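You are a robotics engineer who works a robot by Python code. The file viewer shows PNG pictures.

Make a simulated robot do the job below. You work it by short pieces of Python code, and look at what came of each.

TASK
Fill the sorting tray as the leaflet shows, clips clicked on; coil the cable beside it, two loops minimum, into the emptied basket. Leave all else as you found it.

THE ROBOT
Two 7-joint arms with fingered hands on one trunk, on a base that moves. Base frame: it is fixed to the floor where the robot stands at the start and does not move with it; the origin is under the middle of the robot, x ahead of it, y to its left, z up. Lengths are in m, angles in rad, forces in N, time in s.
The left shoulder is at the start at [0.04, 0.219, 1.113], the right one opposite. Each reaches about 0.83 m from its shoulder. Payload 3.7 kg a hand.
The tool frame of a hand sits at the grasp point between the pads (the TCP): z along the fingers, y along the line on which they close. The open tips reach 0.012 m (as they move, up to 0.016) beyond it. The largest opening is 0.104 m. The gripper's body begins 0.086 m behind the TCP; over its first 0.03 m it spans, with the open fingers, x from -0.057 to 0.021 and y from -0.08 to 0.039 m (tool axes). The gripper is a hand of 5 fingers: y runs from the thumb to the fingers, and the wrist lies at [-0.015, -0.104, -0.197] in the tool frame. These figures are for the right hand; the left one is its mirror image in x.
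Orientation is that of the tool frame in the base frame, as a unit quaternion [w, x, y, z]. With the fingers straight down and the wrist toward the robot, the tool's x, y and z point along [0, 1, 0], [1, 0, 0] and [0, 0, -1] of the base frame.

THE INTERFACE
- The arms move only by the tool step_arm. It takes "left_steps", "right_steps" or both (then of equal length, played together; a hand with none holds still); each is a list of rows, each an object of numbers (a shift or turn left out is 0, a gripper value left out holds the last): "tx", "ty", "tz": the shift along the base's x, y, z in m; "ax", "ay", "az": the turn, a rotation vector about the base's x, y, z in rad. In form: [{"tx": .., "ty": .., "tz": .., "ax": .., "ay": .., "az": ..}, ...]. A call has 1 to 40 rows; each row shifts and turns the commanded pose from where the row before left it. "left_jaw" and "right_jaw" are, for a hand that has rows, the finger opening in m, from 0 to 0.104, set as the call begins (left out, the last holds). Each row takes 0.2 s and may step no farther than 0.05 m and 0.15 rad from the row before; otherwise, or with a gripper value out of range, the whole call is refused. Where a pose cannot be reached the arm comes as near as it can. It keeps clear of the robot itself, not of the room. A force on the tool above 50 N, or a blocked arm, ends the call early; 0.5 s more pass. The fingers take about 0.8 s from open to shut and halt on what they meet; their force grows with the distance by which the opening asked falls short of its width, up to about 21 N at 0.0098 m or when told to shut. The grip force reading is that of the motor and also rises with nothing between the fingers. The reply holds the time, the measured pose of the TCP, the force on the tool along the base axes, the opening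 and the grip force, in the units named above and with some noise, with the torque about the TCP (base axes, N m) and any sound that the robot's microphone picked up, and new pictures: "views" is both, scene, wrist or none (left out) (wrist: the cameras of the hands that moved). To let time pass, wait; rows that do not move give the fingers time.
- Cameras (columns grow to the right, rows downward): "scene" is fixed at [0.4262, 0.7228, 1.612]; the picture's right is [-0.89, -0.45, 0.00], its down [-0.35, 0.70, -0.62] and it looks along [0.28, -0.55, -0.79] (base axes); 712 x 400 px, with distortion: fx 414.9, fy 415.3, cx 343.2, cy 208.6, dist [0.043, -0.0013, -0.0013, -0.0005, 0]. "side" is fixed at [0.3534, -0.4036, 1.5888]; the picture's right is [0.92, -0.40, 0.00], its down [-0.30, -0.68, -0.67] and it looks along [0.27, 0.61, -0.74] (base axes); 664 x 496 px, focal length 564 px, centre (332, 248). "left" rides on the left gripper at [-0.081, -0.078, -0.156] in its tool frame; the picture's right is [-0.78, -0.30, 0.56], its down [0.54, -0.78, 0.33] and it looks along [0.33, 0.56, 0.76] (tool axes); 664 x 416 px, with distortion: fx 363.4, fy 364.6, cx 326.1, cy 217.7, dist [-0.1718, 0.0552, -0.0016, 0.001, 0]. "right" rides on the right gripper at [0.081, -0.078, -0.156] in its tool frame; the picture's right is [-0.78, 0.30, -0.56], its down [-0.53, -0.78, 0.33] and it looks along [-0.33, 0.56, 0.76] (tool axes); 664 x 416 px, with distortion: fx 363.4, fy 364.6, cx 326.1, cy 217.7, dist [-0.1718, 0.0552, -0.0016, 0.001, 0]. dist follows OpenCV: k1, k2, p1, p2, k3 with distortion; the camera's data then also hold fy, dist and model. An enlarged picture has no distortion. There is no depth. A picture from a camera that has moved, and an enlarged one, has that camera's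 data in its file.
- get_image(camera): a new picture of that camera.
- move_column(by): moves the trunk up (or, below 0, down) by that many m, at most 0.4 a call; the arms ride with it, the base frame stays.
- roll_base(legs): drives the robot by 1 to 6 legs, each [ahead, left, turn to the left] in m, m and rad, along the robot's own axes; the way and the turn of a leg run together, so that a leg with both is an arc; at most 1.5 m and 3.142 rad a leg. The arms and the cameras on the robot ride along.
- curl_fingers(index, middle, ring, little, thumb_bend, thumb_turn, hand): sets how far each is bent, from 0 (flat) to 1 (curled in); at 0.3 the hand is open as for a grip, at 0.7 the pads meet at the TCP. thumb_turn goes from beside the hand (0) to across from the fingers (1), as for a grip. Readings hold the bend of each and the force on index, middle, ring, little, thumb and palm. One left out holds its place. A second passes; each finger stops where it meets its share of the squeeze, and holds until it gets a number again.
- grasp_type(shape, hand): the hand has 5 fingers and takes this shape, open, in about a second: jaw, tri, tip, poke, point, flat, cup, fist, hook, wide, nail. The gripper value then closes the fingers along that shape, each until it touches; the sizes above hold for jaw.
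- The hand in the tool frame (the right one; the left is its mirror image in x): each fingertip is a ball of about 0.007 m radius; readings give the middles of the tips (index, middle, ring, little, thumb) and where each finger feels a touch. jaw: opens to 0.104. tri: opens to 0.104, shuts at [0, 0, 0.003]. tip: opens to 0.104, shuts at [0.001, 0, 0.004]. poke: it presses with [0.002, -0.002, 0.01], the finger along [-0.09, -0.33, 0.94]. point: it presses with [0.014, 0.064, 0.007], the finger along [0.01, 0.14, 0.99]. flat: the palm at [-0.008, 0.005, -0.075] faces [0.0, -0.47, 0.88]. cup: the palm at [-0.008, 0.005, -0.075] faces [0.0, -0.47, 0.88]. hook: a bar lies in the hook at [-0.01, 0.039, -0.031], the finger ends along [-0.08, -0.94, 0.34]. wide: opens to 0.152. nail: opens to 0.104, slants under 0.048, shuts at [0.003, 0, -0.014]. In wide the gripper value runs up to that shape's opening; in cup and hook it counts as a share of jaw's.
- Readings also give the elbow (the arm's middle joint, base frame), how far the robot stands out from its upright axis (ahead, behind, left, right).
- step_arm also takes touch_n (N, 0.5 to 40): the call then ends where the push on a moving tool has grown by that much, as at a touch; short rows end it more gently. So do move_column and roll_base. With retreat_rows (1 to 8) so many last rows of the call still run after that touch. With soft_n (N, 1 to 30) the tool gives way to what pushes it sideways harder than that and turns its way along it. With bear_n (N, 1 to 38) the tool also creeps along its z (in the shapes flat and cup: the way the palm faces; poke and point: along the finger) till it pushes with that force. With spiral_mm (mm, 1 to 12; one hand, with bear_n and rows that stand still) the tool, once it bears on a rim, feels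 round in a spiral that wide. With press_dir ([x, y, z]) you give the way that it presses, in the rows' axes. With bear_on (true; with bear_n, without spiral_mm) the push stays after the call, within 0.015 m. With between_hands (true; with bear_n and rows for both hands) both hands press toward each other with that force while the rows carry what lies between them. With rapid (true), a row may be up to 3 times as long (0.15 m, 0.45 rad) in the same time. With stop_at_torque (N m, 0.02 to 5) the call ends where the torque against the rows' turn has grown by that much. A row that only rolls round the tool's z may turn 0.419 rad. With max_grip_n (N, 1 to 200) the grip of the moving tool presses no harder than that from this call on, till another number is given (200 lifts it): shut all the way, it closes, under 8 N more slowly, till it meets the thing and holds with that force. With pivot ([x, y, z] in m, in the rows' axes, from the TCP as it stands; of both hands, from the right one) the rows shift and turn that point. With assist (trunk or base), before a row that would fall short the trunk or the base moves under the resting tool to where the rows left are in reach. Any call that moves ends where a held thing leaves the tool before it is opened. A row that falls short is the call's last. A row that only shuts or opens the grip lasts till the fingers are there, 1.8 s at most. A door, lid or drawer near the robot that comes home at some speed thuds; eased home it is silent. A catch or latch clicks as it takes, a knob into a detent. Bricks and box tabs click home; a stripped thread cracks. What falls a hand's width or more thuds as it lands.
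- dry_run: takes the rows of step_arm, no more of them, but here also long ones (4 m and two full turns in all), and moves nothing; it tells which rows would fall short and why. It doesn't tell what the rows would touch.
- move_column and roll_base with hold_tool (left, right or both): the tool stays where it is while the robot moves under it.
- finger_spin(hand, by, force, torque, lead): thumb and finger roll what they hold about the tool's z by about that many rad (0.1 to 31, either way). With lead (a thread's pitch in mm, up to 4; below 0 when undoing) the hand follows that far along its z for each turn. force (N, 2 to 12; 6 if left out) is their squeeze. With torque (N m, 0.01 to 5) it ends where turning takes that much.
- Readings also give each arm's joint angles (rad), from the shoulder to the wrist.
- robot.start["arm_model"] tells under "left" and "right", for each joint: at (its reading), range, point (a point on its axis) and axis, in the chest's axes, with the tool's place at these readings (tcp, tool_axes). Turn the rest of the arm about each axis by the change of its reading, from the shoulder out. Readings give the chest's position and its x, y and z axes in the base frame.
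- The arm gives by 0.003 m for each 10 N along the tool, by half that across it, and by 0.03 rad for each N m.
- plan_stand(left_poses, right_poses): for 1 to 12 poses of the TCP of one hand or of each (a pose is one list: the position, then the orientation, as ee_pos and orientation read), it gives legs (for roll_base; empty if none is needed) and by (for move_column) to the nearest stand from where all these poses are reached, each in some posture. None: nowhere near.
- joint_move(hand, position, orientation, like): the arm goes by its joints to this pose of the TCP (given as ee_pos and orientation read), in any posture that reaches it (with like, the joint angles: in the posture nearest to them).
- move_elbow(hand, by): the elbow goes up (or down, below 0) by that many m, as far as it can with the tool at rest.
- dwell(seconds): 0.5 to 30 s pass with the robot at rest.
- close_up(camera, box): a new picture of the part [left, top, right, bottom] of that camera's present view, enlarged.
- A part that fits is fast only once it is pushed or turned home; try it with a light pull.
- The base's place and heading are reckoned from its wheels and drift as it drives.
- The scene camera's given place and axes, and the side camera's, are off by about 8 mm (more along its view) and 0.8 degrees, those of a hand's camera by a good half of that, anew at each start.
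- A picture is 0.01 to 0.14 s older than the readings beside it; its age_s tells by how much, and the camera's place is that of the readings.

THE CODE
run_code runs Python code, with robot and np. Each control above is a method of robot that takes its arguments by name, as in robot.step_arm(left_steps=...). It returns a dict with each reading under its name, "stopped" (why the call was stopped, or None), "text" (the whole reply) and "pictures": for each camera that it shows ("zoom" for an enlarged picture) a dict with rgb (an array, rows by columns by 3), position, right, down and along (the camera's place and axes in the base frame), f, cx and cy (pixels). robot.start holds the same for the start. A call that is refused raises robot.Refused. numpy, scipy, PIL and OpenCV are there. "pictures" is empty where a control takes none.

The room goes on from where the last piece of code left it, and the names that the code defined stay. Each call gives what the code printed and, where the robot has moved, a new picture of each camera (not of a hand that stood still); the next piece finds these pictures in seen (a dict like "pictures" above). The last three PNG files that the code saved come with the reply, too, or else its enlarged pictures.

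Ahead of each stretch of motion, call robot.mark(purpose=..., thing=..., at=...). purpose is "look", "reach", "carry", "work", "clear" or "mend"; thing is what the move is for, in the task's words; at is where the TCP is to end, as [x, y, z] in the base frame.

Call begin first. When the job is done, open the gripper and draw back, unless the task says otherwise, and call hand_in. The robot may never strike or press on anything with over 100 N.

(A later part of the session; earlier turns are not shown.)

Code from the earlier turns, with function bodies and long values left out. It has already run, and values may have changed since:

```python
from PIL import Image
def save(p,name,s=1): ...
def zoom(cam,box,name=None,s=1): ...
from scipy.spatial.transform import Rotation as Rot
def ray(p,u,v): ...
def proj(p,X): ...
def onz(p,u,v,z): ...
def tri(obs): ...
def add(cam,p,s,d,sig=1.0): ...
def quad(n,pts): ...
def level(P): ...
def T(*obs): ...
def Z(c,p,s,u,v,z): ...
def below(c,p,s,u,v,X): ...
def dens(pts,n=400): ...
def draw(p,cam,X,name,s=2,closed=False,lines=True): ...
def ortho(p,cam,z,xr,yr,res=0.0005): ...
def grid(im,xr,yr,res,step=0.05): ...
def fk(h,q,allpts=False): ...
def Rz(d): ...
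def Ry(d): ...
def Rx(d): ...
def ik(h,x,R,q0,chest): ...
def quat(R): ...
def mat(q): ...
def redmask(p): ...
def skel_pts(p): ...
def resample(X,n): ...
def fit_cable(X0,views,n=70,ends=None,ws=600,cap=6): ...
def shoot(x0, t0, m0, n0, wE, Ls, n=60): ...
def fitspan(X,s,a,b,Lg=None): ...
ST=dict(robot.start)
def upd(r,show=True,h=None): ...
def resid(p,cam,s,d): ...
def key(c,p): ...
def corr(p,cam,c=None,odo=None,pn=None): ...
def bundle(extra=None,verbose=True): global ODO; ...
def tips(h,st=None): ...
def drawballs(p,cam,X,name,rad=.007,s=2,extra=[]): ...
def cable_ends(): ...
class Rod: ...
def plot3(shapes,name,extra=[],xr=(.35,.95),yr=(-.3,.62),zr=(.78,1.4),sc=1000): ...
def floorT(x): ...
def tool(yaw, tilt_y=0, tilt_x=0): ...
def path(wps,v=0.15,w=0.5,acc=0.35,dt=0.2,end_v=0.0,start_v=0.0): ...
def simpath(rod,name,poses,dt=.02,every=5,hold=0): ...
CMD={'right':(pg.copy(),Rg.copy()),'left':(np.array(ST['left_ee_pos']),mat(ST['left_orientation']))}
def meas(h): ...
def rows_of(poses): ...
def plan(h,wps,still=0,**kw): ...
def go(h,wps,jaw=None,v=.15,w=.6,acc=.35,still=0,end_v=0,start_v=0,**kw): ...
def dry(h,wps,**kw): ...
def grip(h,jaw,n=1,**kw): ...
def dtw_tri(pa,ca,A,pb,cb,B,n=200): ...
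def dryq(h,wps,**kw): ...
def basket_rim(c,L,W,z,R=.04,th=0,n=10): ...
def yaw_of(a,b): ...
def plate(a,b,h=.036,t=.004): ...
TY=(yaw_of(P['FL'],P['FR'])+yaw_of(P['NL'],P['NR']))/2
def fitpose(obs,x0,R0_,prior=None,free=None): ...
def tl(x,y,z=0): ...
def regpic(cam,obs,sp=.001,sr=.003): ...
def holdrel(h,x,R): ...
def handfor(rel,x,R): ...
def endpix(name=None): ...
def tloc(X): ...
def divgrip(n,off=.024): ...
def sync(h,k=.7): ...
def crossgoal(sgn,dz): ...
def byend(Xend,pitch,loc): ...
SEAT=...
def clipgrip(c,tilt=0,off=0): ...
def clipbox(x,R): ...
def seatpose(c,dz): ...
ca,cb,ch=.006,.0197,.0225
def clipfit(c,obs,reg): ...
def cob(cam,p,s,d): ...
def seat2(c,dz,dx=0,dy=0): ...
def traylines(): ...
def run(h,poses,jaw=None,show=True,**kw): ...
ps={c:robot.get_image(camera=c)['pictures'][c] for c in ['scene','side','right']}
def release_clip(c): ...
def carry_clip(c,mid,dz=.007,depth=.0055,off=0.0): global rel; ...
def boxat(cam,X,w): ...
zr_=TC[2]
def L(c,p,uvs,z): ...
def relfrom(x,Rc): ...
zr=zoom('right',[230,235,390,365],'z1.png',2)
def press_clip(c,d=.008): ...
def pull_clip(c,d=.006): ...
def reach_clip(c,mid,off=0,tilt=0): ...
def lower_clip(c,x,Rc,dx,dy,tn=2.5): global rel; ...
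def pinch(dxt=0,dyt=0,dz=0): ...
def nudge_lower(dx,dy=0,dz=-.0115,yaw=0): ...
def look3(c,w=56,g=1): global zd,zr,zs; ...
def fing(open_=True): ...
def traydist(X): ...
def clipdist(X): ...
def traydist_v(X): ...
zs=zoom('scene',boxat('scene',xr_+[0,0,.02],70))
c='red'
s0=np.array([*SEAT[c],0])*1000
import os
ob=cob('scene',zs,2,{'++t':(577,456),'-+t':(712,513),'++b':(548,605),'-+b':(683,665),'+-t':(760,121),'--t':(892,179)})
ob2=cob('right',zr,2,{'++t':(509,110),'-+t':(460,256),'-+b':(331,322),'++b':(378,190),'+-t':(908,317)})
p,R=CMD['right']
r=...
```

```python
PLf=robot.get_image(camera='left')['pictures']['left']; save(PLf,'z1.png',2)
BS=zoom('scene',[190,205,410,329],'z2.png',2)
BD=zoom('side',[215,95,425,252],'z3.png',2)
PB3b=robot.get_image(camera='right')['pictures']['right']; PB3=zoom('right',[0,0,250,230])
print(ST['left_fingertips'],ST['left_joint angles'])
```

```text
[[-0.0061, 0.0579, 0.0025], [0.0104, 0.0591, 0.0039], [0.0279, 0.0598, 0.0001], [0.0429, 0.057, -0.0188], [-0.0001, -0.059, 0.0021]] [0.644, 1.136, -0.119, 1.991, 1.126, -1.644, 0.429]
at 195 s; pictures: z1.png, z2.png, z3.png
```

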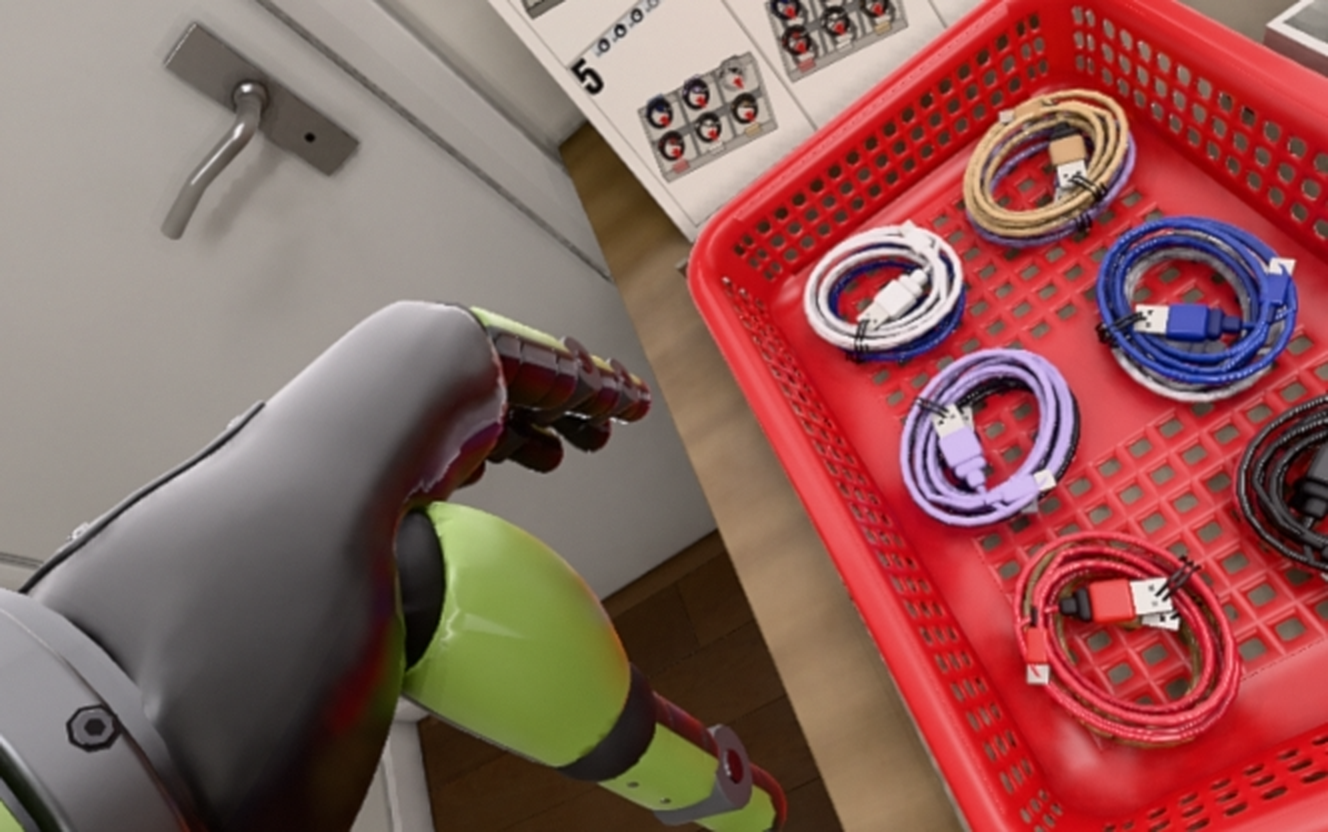

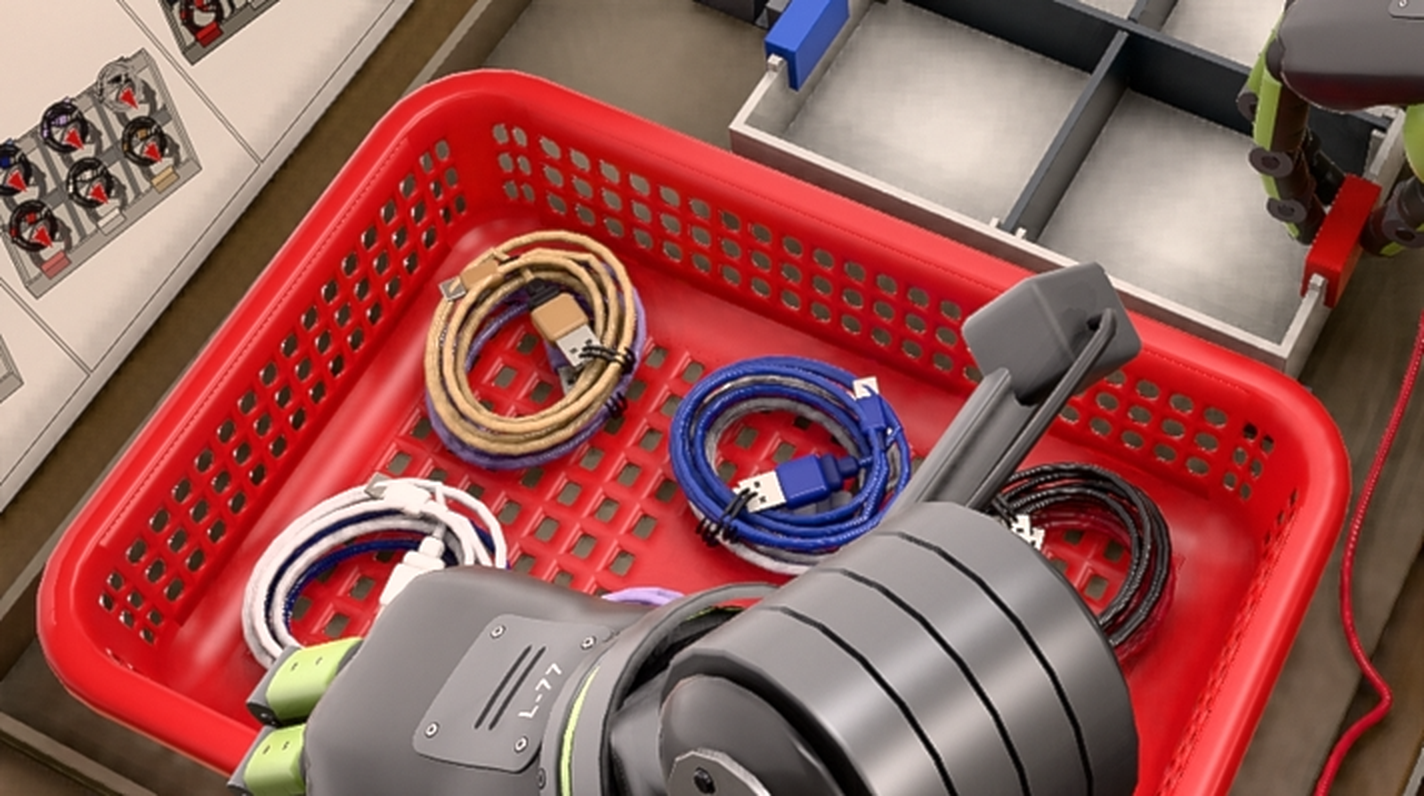

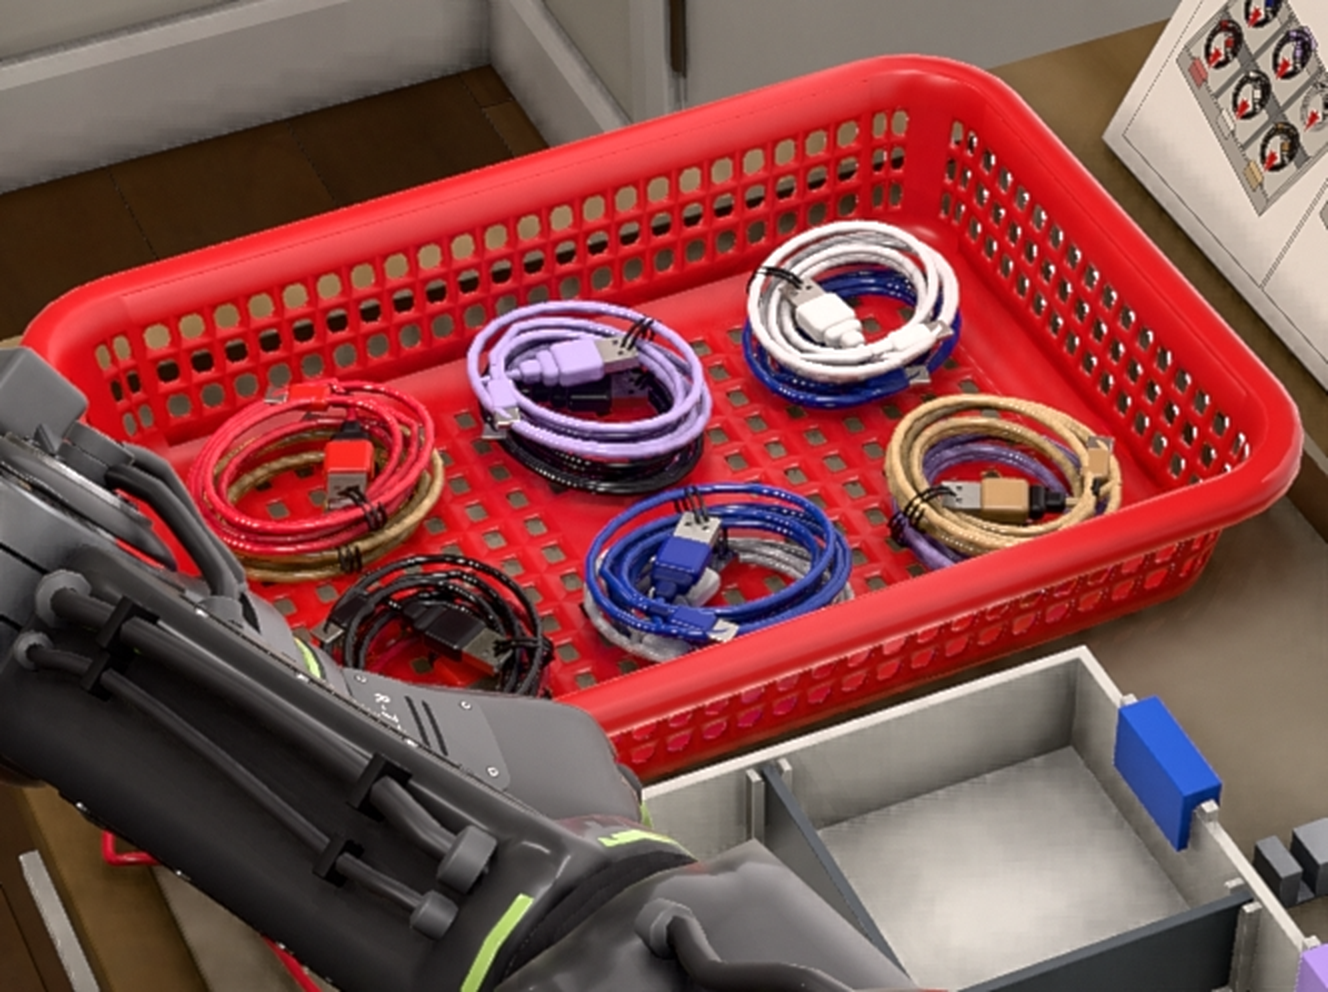

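```python
ps['left']=PLf
A1=zoom('scene',boxat('scene',np.array([.725,.355,.83]),110),'z1.png',2)
A2=zoom('side',boxat('side',np.array([.725,.36,.83]),110),'z2.png',2)
A3=zoom('left',[440,30,664,210],'z3.png',2)
```

```text
at 195 s; pictures: z1.png, z2.png, z3.png
```

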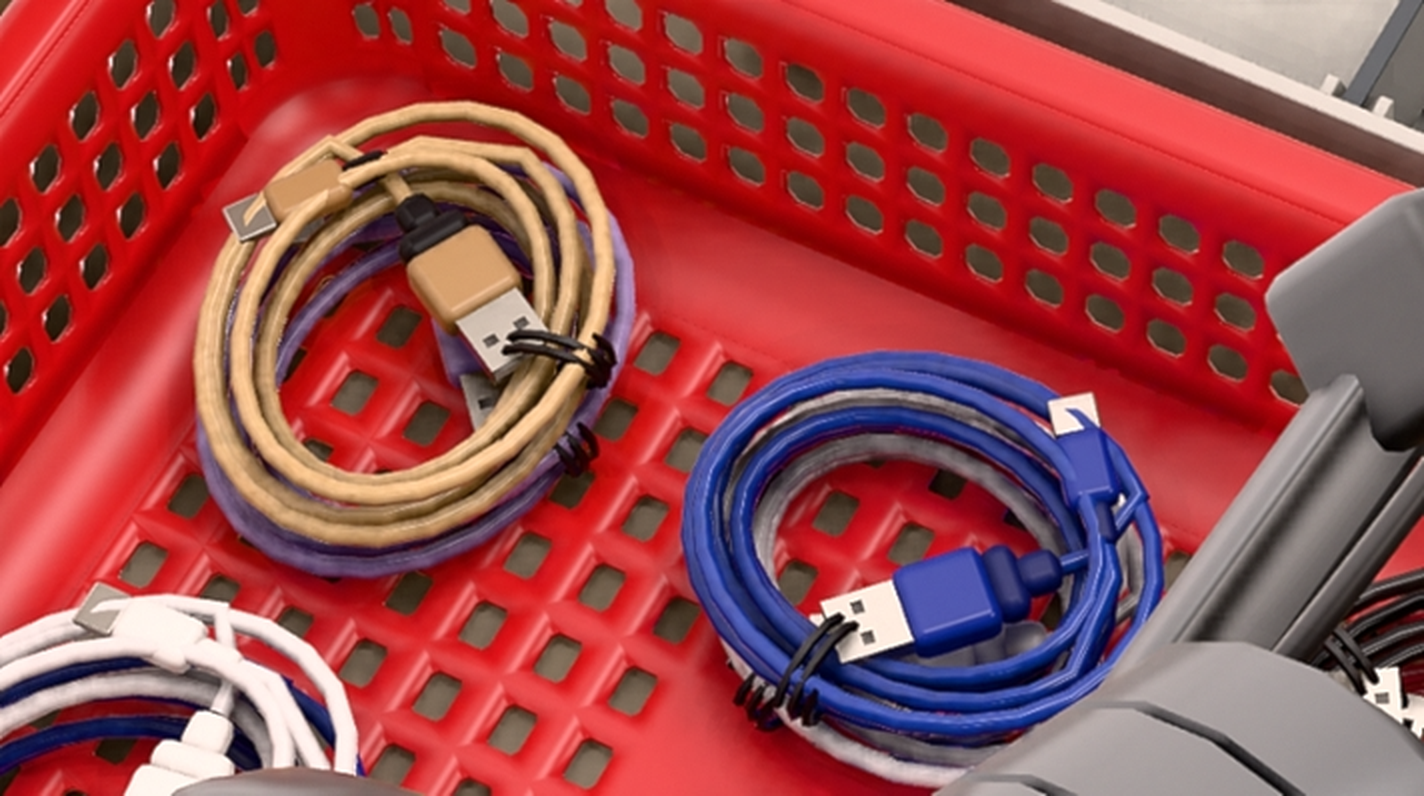

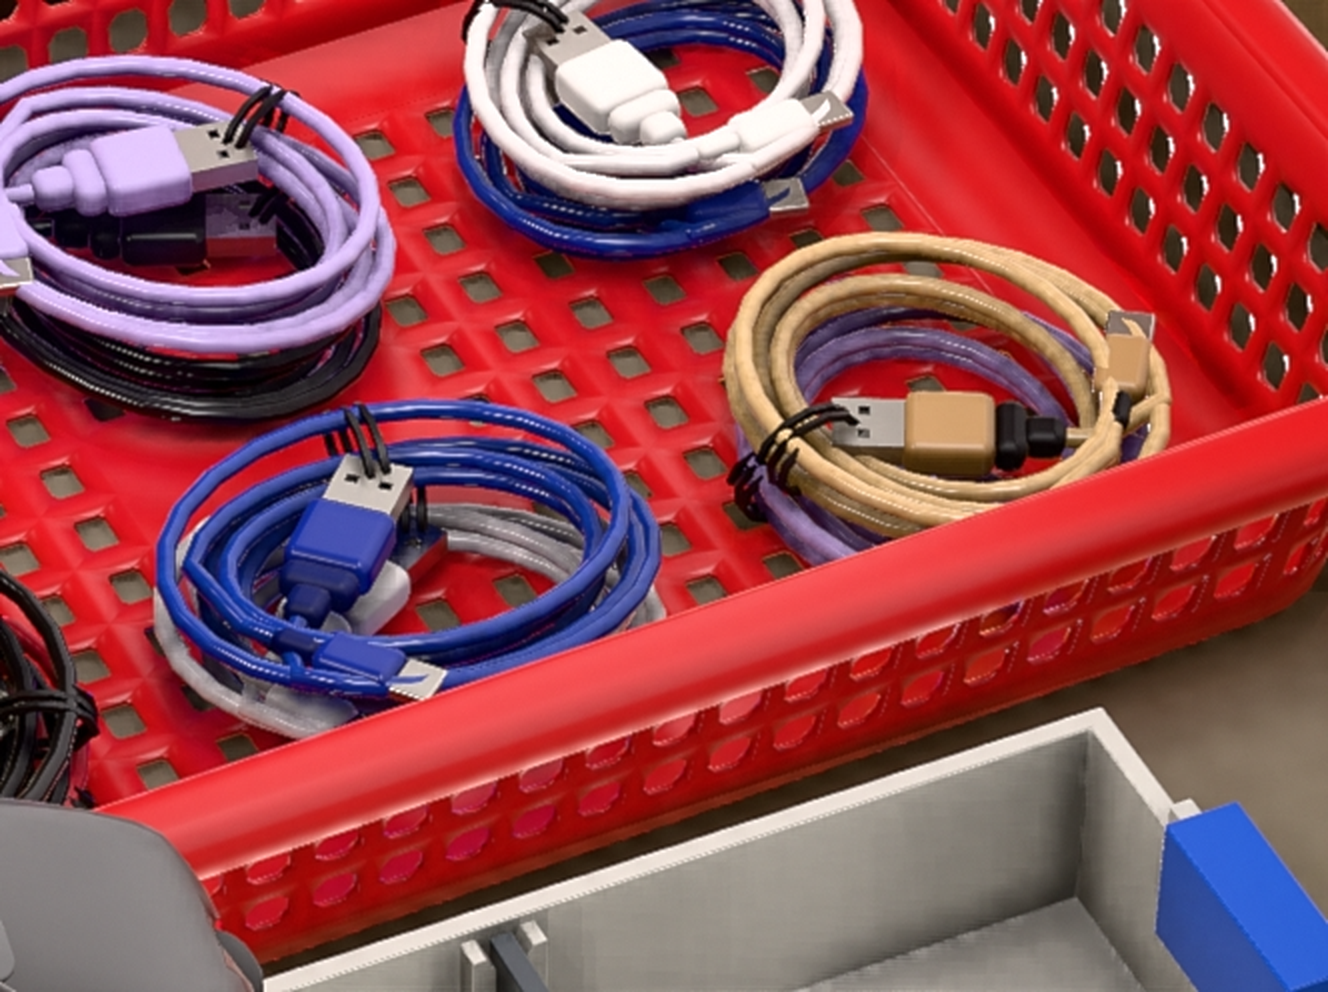

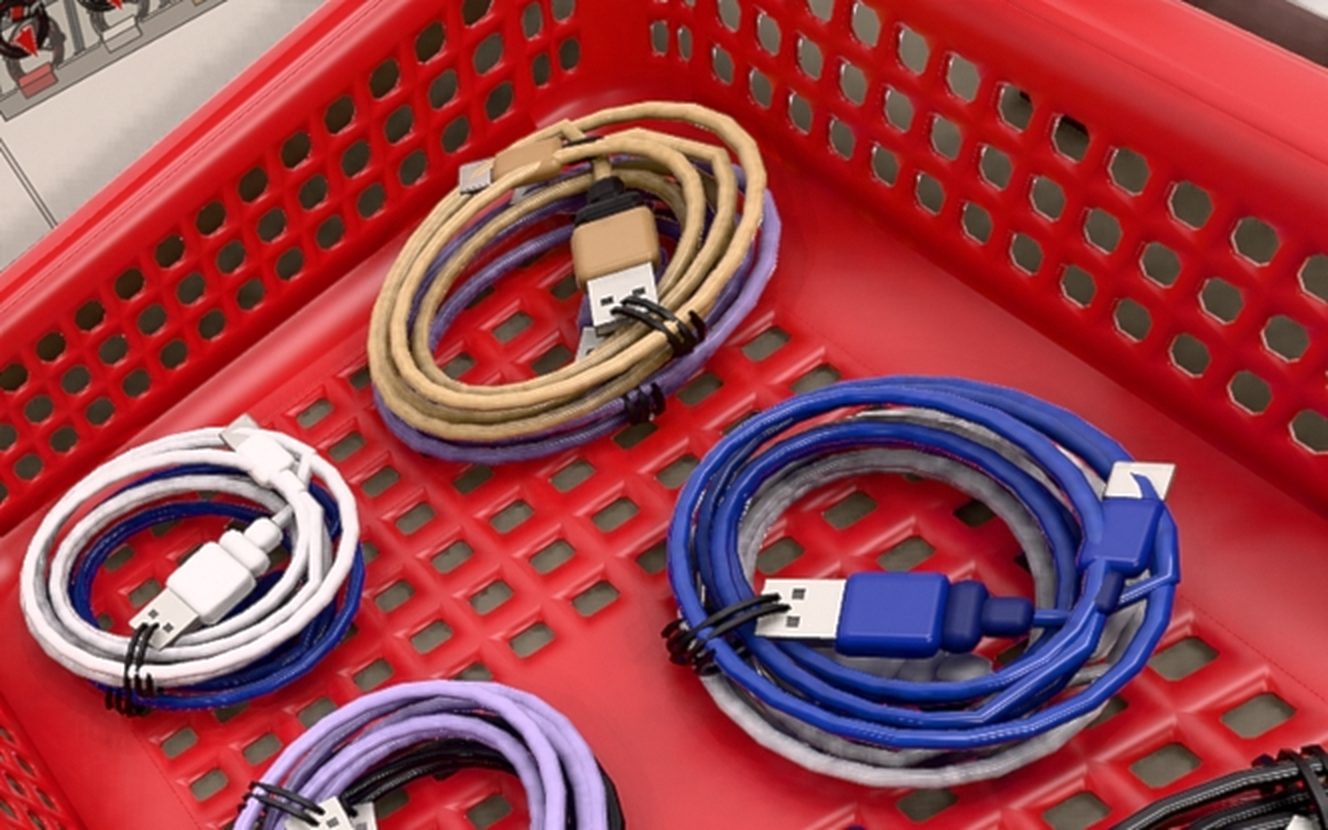

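```python
M={'gA1':((491,341),(866,410),(607,301)),'gA2':((520,322),(861,432),(639,293)),'bA1':((857,606),(386,484),(798,594)),'bA2':((867,638),(357,478),(793,622)),
'gC1':((222,208),(1155,314),(460,166)),'gC2':((239,242),(1109,311),(459,195)),'bC1':((1047,403),(447,669),(1113,461)),'bC2':((1094,392),(430,698),(1176,463)),'wC1':((96,582),(853,115),(245,413)),'wC2':((72,622),(830,91),(221,432))}
MX={}
for k,(a,b,l) in M.items():
    o=T(('scene',A1,2,*a),('side',A2,2,*b)); X=o[0] if isinstance(o,tuple) else o; MX[k]=X
    print(k,np.round(X,4),o[1] if isinstance(o,tuple) else '','left: on-z err mm',np.round((Z('left',A3,2,*l,X[2])-X)*1000,1))
xr,yr=(.49,.87),(.27,.55)
ims=[ortho(p_,c_,.832,xr,yr,.0005) for p_,c_ in ((BS,'scene'),(BD,'side'),(PLf,'left'))]
ims=[np.asarray(grid(im,xr,yr,.0005,.02)) for im in ims]
Image.fromarray(np.hstack(ims)).save('z1.png')
```

```text
gA1 [0.7638 0.3637 0.8337] [0.00015774821291046932, 0.0001577482129107084] left: on-z err mm [2.  0.2 0. ]
gA2 [0.7607 0.3585 0.8343] [0.0005772756037623194, 0.0005772756037622007] left: on-z err mm [1.6 0.3 0. ]
bA1 [0.6818 0.3794 0.8341] [0.00016970535723138247, 0.00016970535723128291] left: on-z err mm [1.3 0.4 0. ]
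bA2 [0.6779 0.3835 0.8334] [0.00015435080925689604, 0.00015435080925673415] left: on-z err mm [1.  0.2 0. ]
gC1 [0.819  0.3634 0.8362] [0.00037187057144805647, 0.0003718705714481742] left: on-z err mm [2.4 0.3 0. ]
gC2 [0.8124 0.3678 0.8358] [0.0004481887745905517, 0.000448188774590658] left: on-z err mm [1.9 0.5 0. ]
bC1 [0.6719 0.3318 0.8359] [8.892216791813418e-05, 8.892216791807659e-05] left: on-z err mm [ 1.9 -0.3  0. ]
bC2 [0.6661 0.3262 0.8362] [0.00027573506192786343, 0.0002757350619282867] left: on-z err mm [ 1.5 -0.   0. ]
wC1 [0.7959 0.4342 0.8356] [0.0004268477191010061, 0.00042684771910108684] left: on-z err mm [2.2 0.6 0. ]
wC2 [0.7952 0.4421 0.8355] [0.00039694509597520364, 0.0003969450959751635] left: on-z err mm [ 2.5 -0.4  0. ]
at 195 s; pictures: z1.png
```

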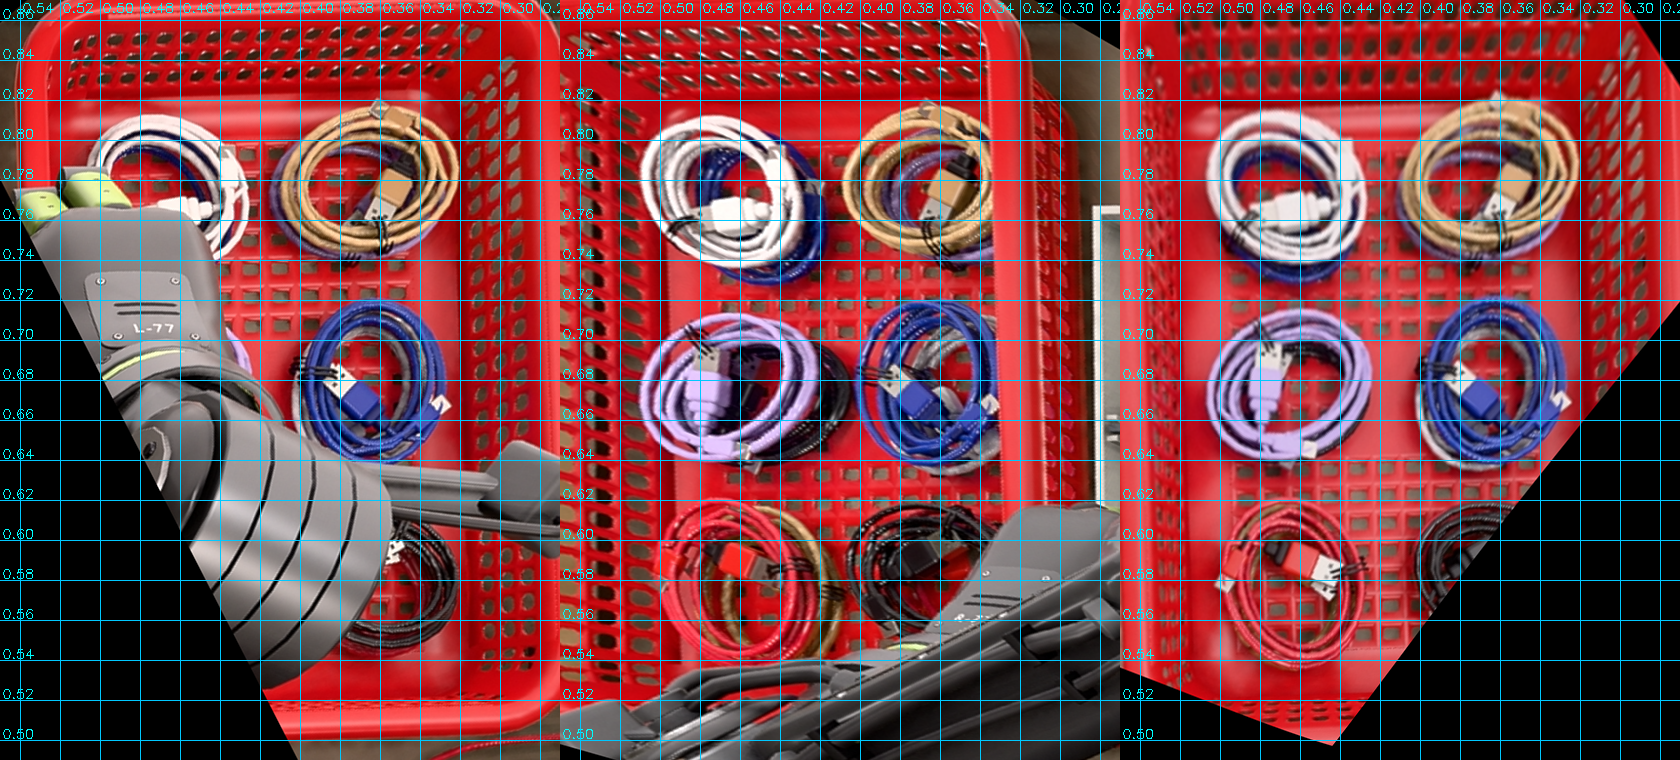

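```python
H1=zoom('side',[200,0,320,90],'z1.png',2)
H2=zoom('left',[200,140,400,270],'z2.png',2)
H3=zoom('scene',[205,285,295,350],'z3.png',2)
tp=tips('left')
drawballs(H1,'side',tp,'z1.png'); drawballs(H2,'left',tp,'z2.png'); drawballs(H3,'scene',tp,'z3.png')
```

```text
at 195 s; pictures: z1.png, z2.png, z3.png
```

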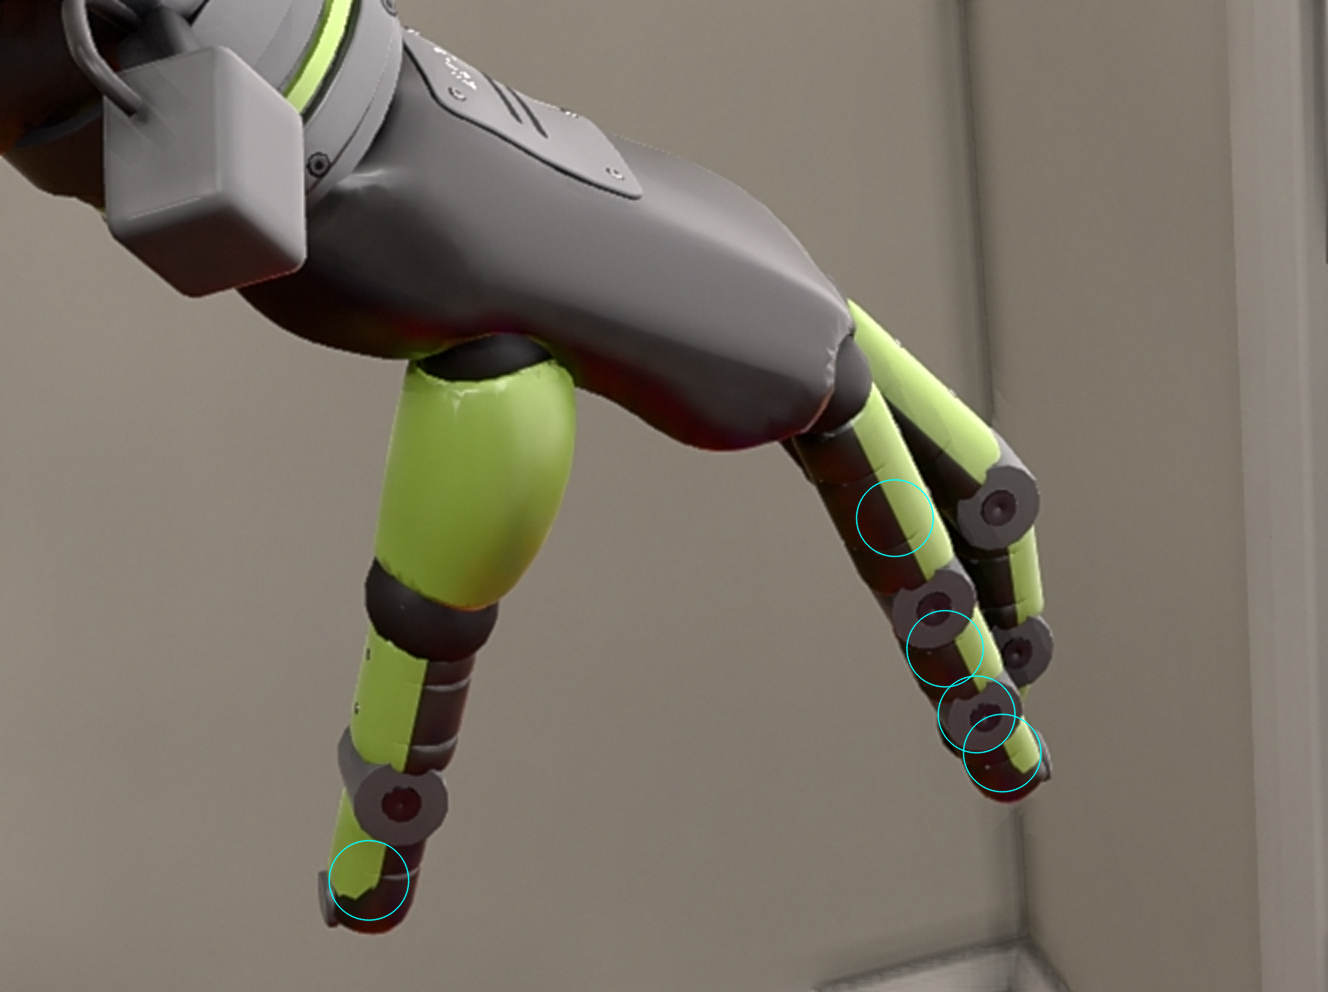

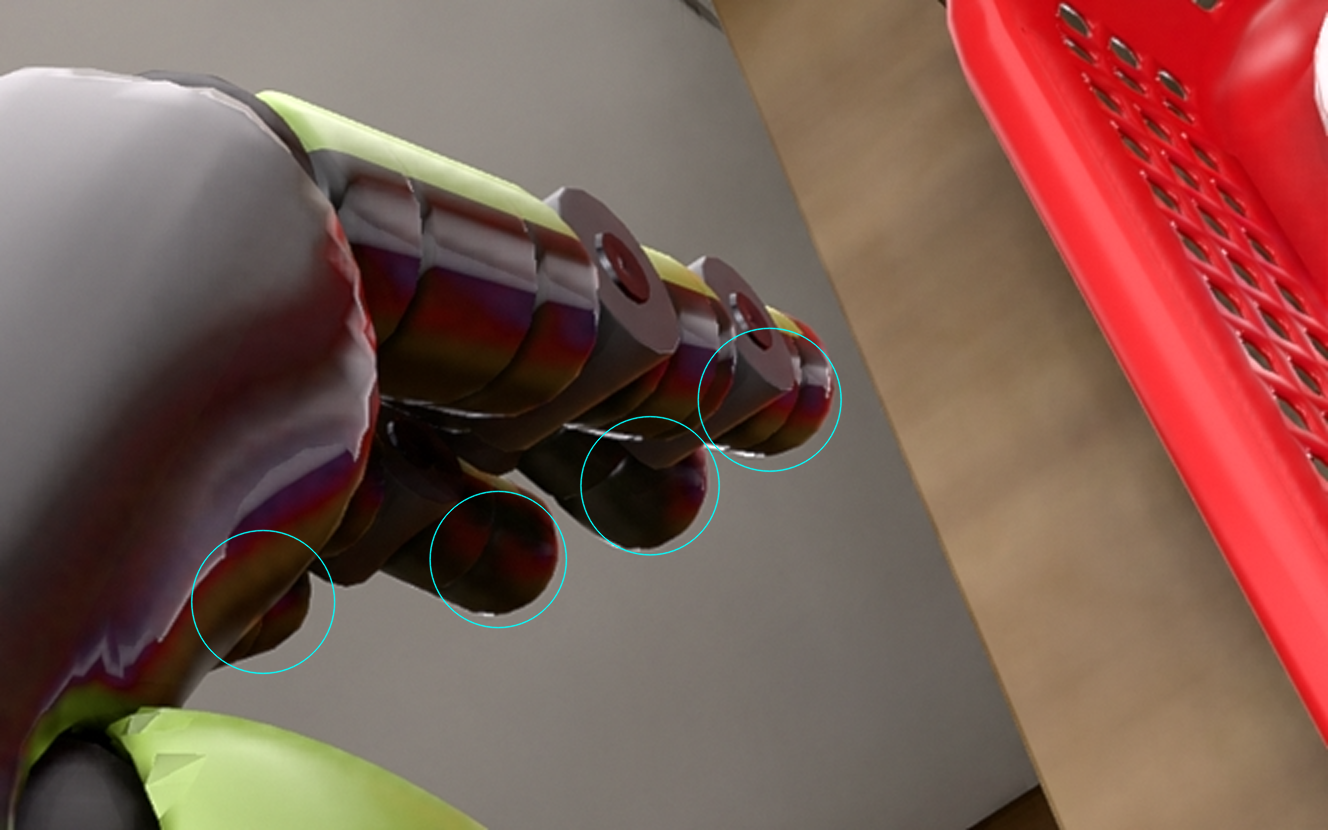

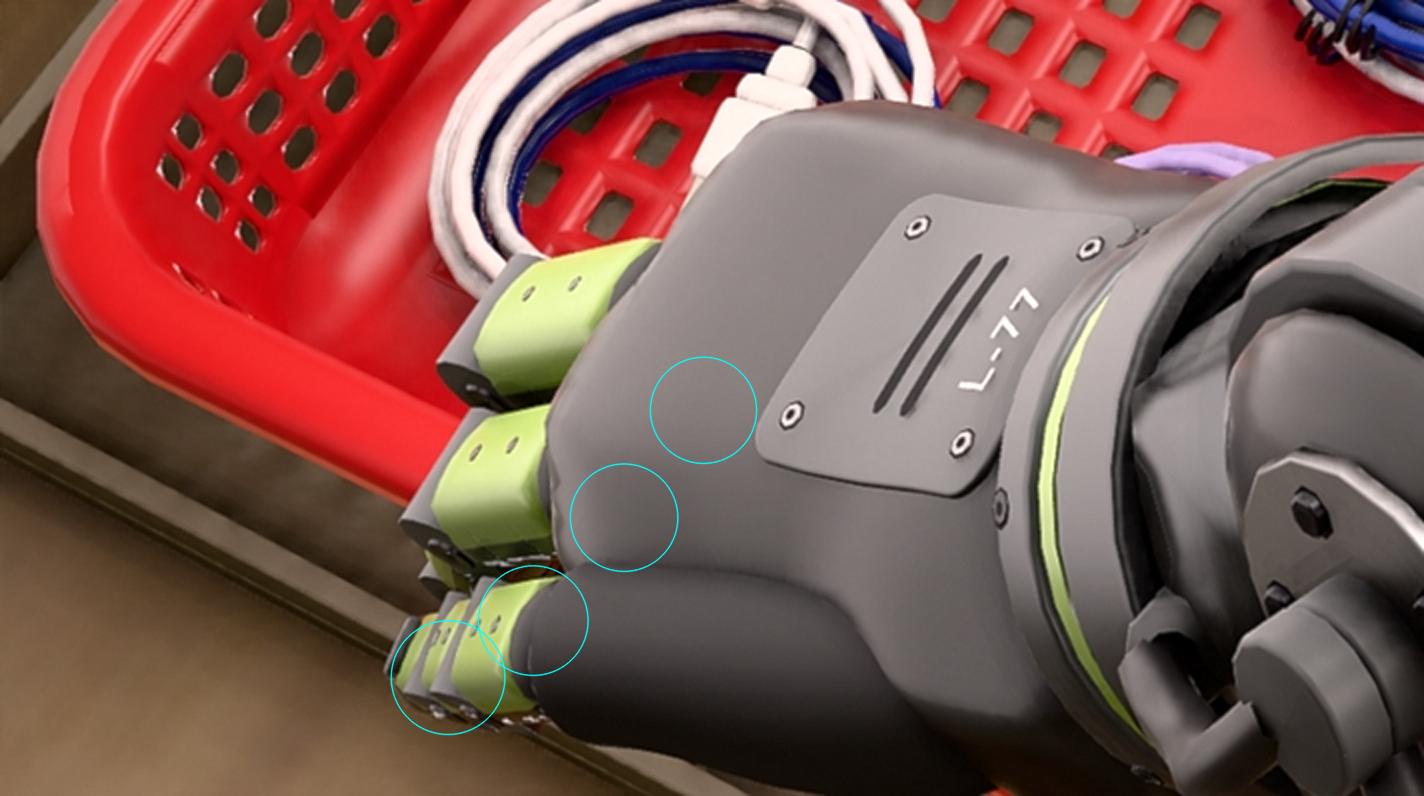

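```python
regpic('left',[(A3,2,MX[k],M[k][2]) for k in M],sp=.002,sr=.002)
xr,yr=(.48,.88),(.26,.56)
ims=[ortho(p_,c_,.868,xr,yr,.0005) for p_,c_ in ((BS,'scene'),(BD,'side'),(PLf,'left'))]
Image.fromarray(np.hstack([np.asarray(grid(im,xr,yr,.0005,.02)) for im in ims])).save('z1.png')
ims=[ortho(p_,c_,.8125,xr,yr,.0005) for p_,c_ in ((BS,'scene'),(BD,'side'),(PLf,'left'))]
Image.fromarray(np.hstack([np.asarray(grid(im,xr,yr,.0005,.02)) for im in ims])).save('z2.png')
```

```text
pn [-0.9 -0.5 -1.1 -0.1  0.5 -0.7] res [ 0.1  0.1  0.1 -0.6  0.2 -0.9 -0.8 -0.9  0.5  0.1  0.5 -0.6  0.1  1.1  0.1  0.1  0.5  0.1 -0.9  1.8]
at 195 s; pictures: z1.png, z2.png
```

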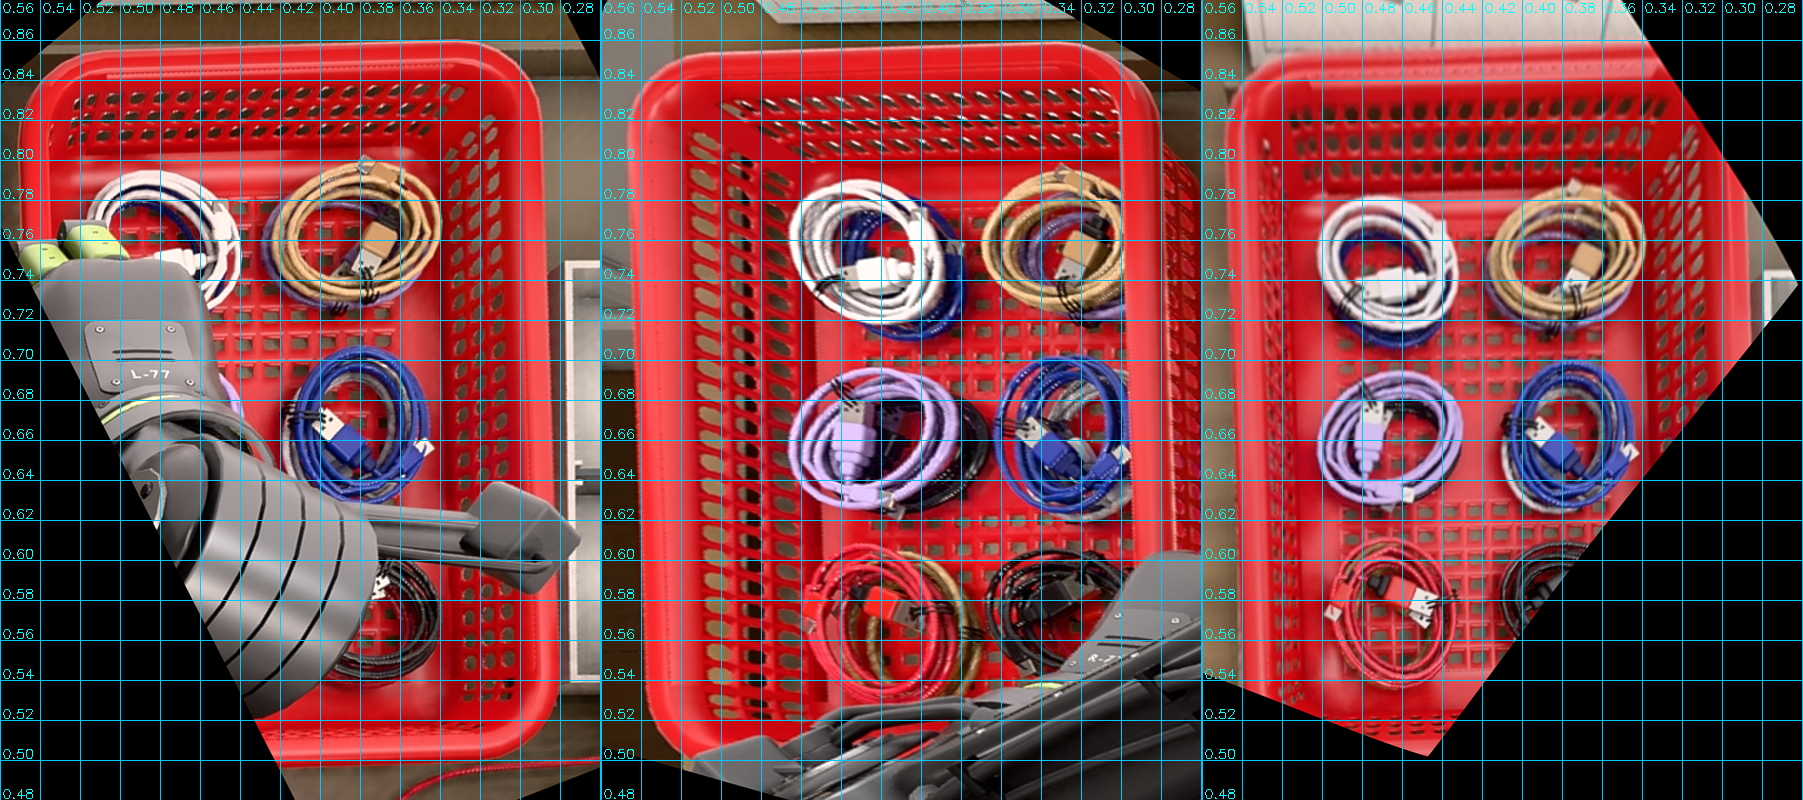

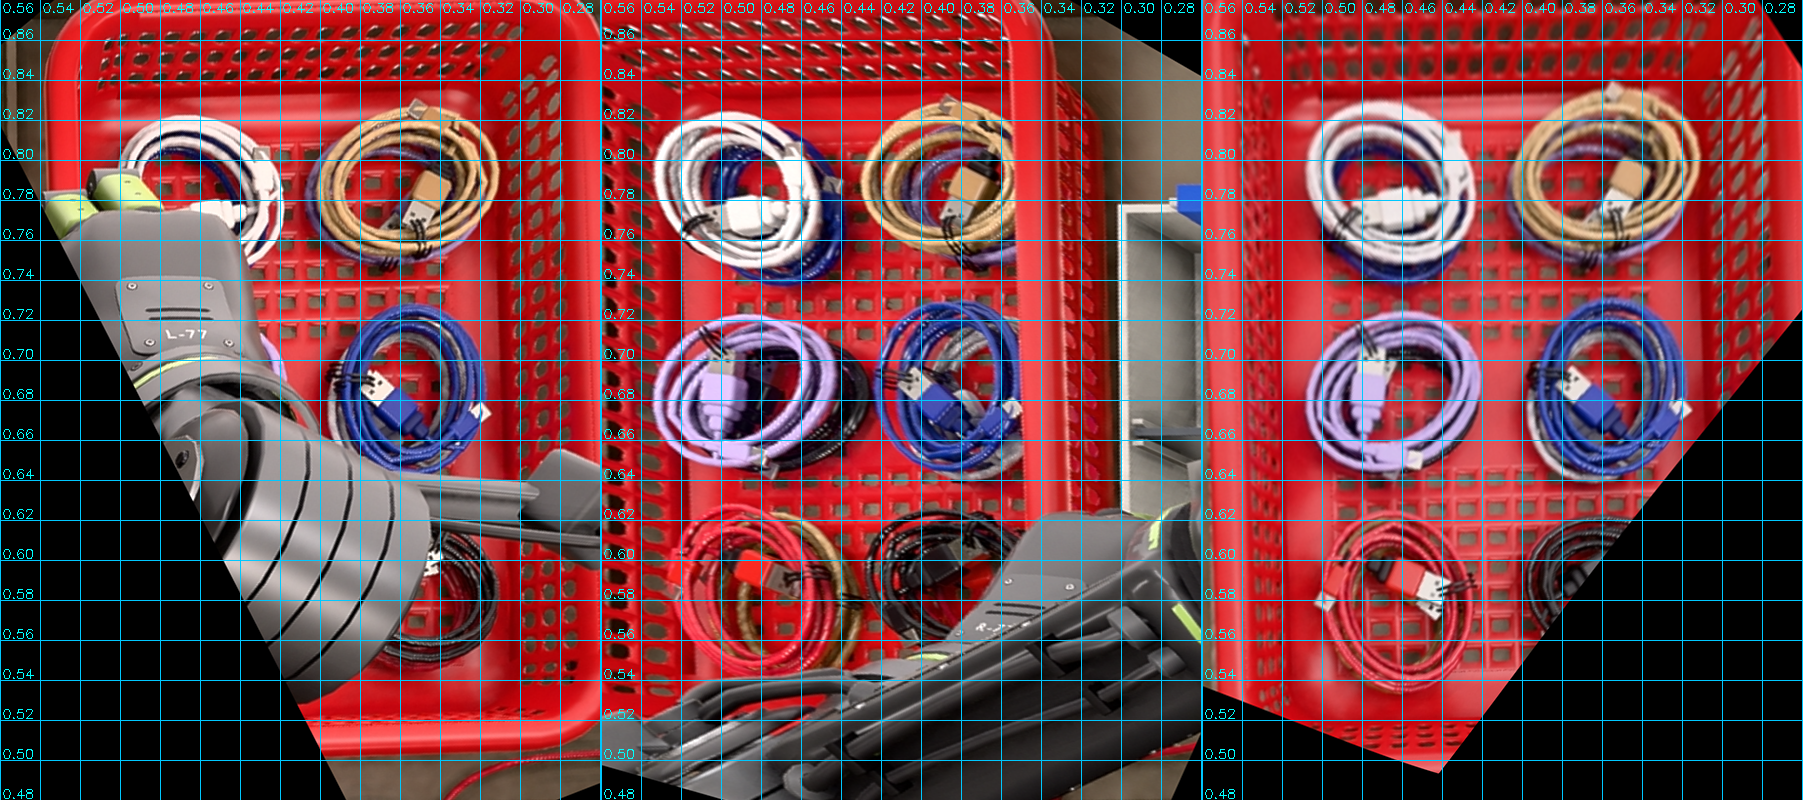

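```python
STK={'a':(.577,.463),'b':(.675,.465),'c':(.775,.467),'d':(.581,.364),'e':(.6785,.363),'f':(.780,.365)}
CELL={'blue':(.0527,.1056),'purple':(.0527,0),'black':(.0527,-.1056),'red':(-.0527,.1056),'white':(-.0527,0),'gold':(-.0527,-.1056)}
R45=tool(-45)
for k,(x,y) in STK.items():
    print(k,dryq('left',[(np.array([x,y,.91]),R45),(np.array([x,y,.823]),R45)])[:150])
p,R=CMD['right']
print(dryq('right',[(p+[0,0,.035],R),(np.array([.60,.03,.93]),tool(15)),(np.array([.69,-.2,.93]),tool(45))]))
chest=np.array(ST['chest position']); q=np.array(ST['left_joint angles'])
print([ (j['range']) for j in robot.start['arm_model']['left']['joints']] if 'joints' in robot.start['arm_model']['left'] else robot.start['arm_model']['left'].keys())
for k,cc in CELL.items():
    X=tl(*cc,0); 
    print(k,X.round(4),[robot.plan_stand(left_poses=[[float(X[0]),float(X[1]),z]+list(map(float,quat(tool(a)))) for z in (.823,.91)])['text'][:60] for a in (-45,)])
```

```text
a every row is in reach
b every row is in reach
c every row is in reach
d every row is in reach
e every row is in reach
f every row is in reach
every row is in reach
dict_keys(['at', 'range', 'point', 'axis', 'slides', 'tcp', 'tool_axes'])
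blue [0.703  0.2117 0.8502] ['legs: []\nby: 0.0']
purple [0.704  0.1062 0.8502] ['legs: []\nby: 0.0']
black [0.7051 0.0006 0.8502] ['legs: [[0.0, 0.0, -0.262]]\nby: 0.0']
red [0.5976 0.2107 0.8502] ['legs: []\nby: 0.0']
white [0.5986 0.1051 0.8502] ['legs: []\nby: -0.1']
gold [ 0.5997 -0.0005  0.8502] ['legs: []\nby: -0.2']
at 195 s; pictures: scene, side
```

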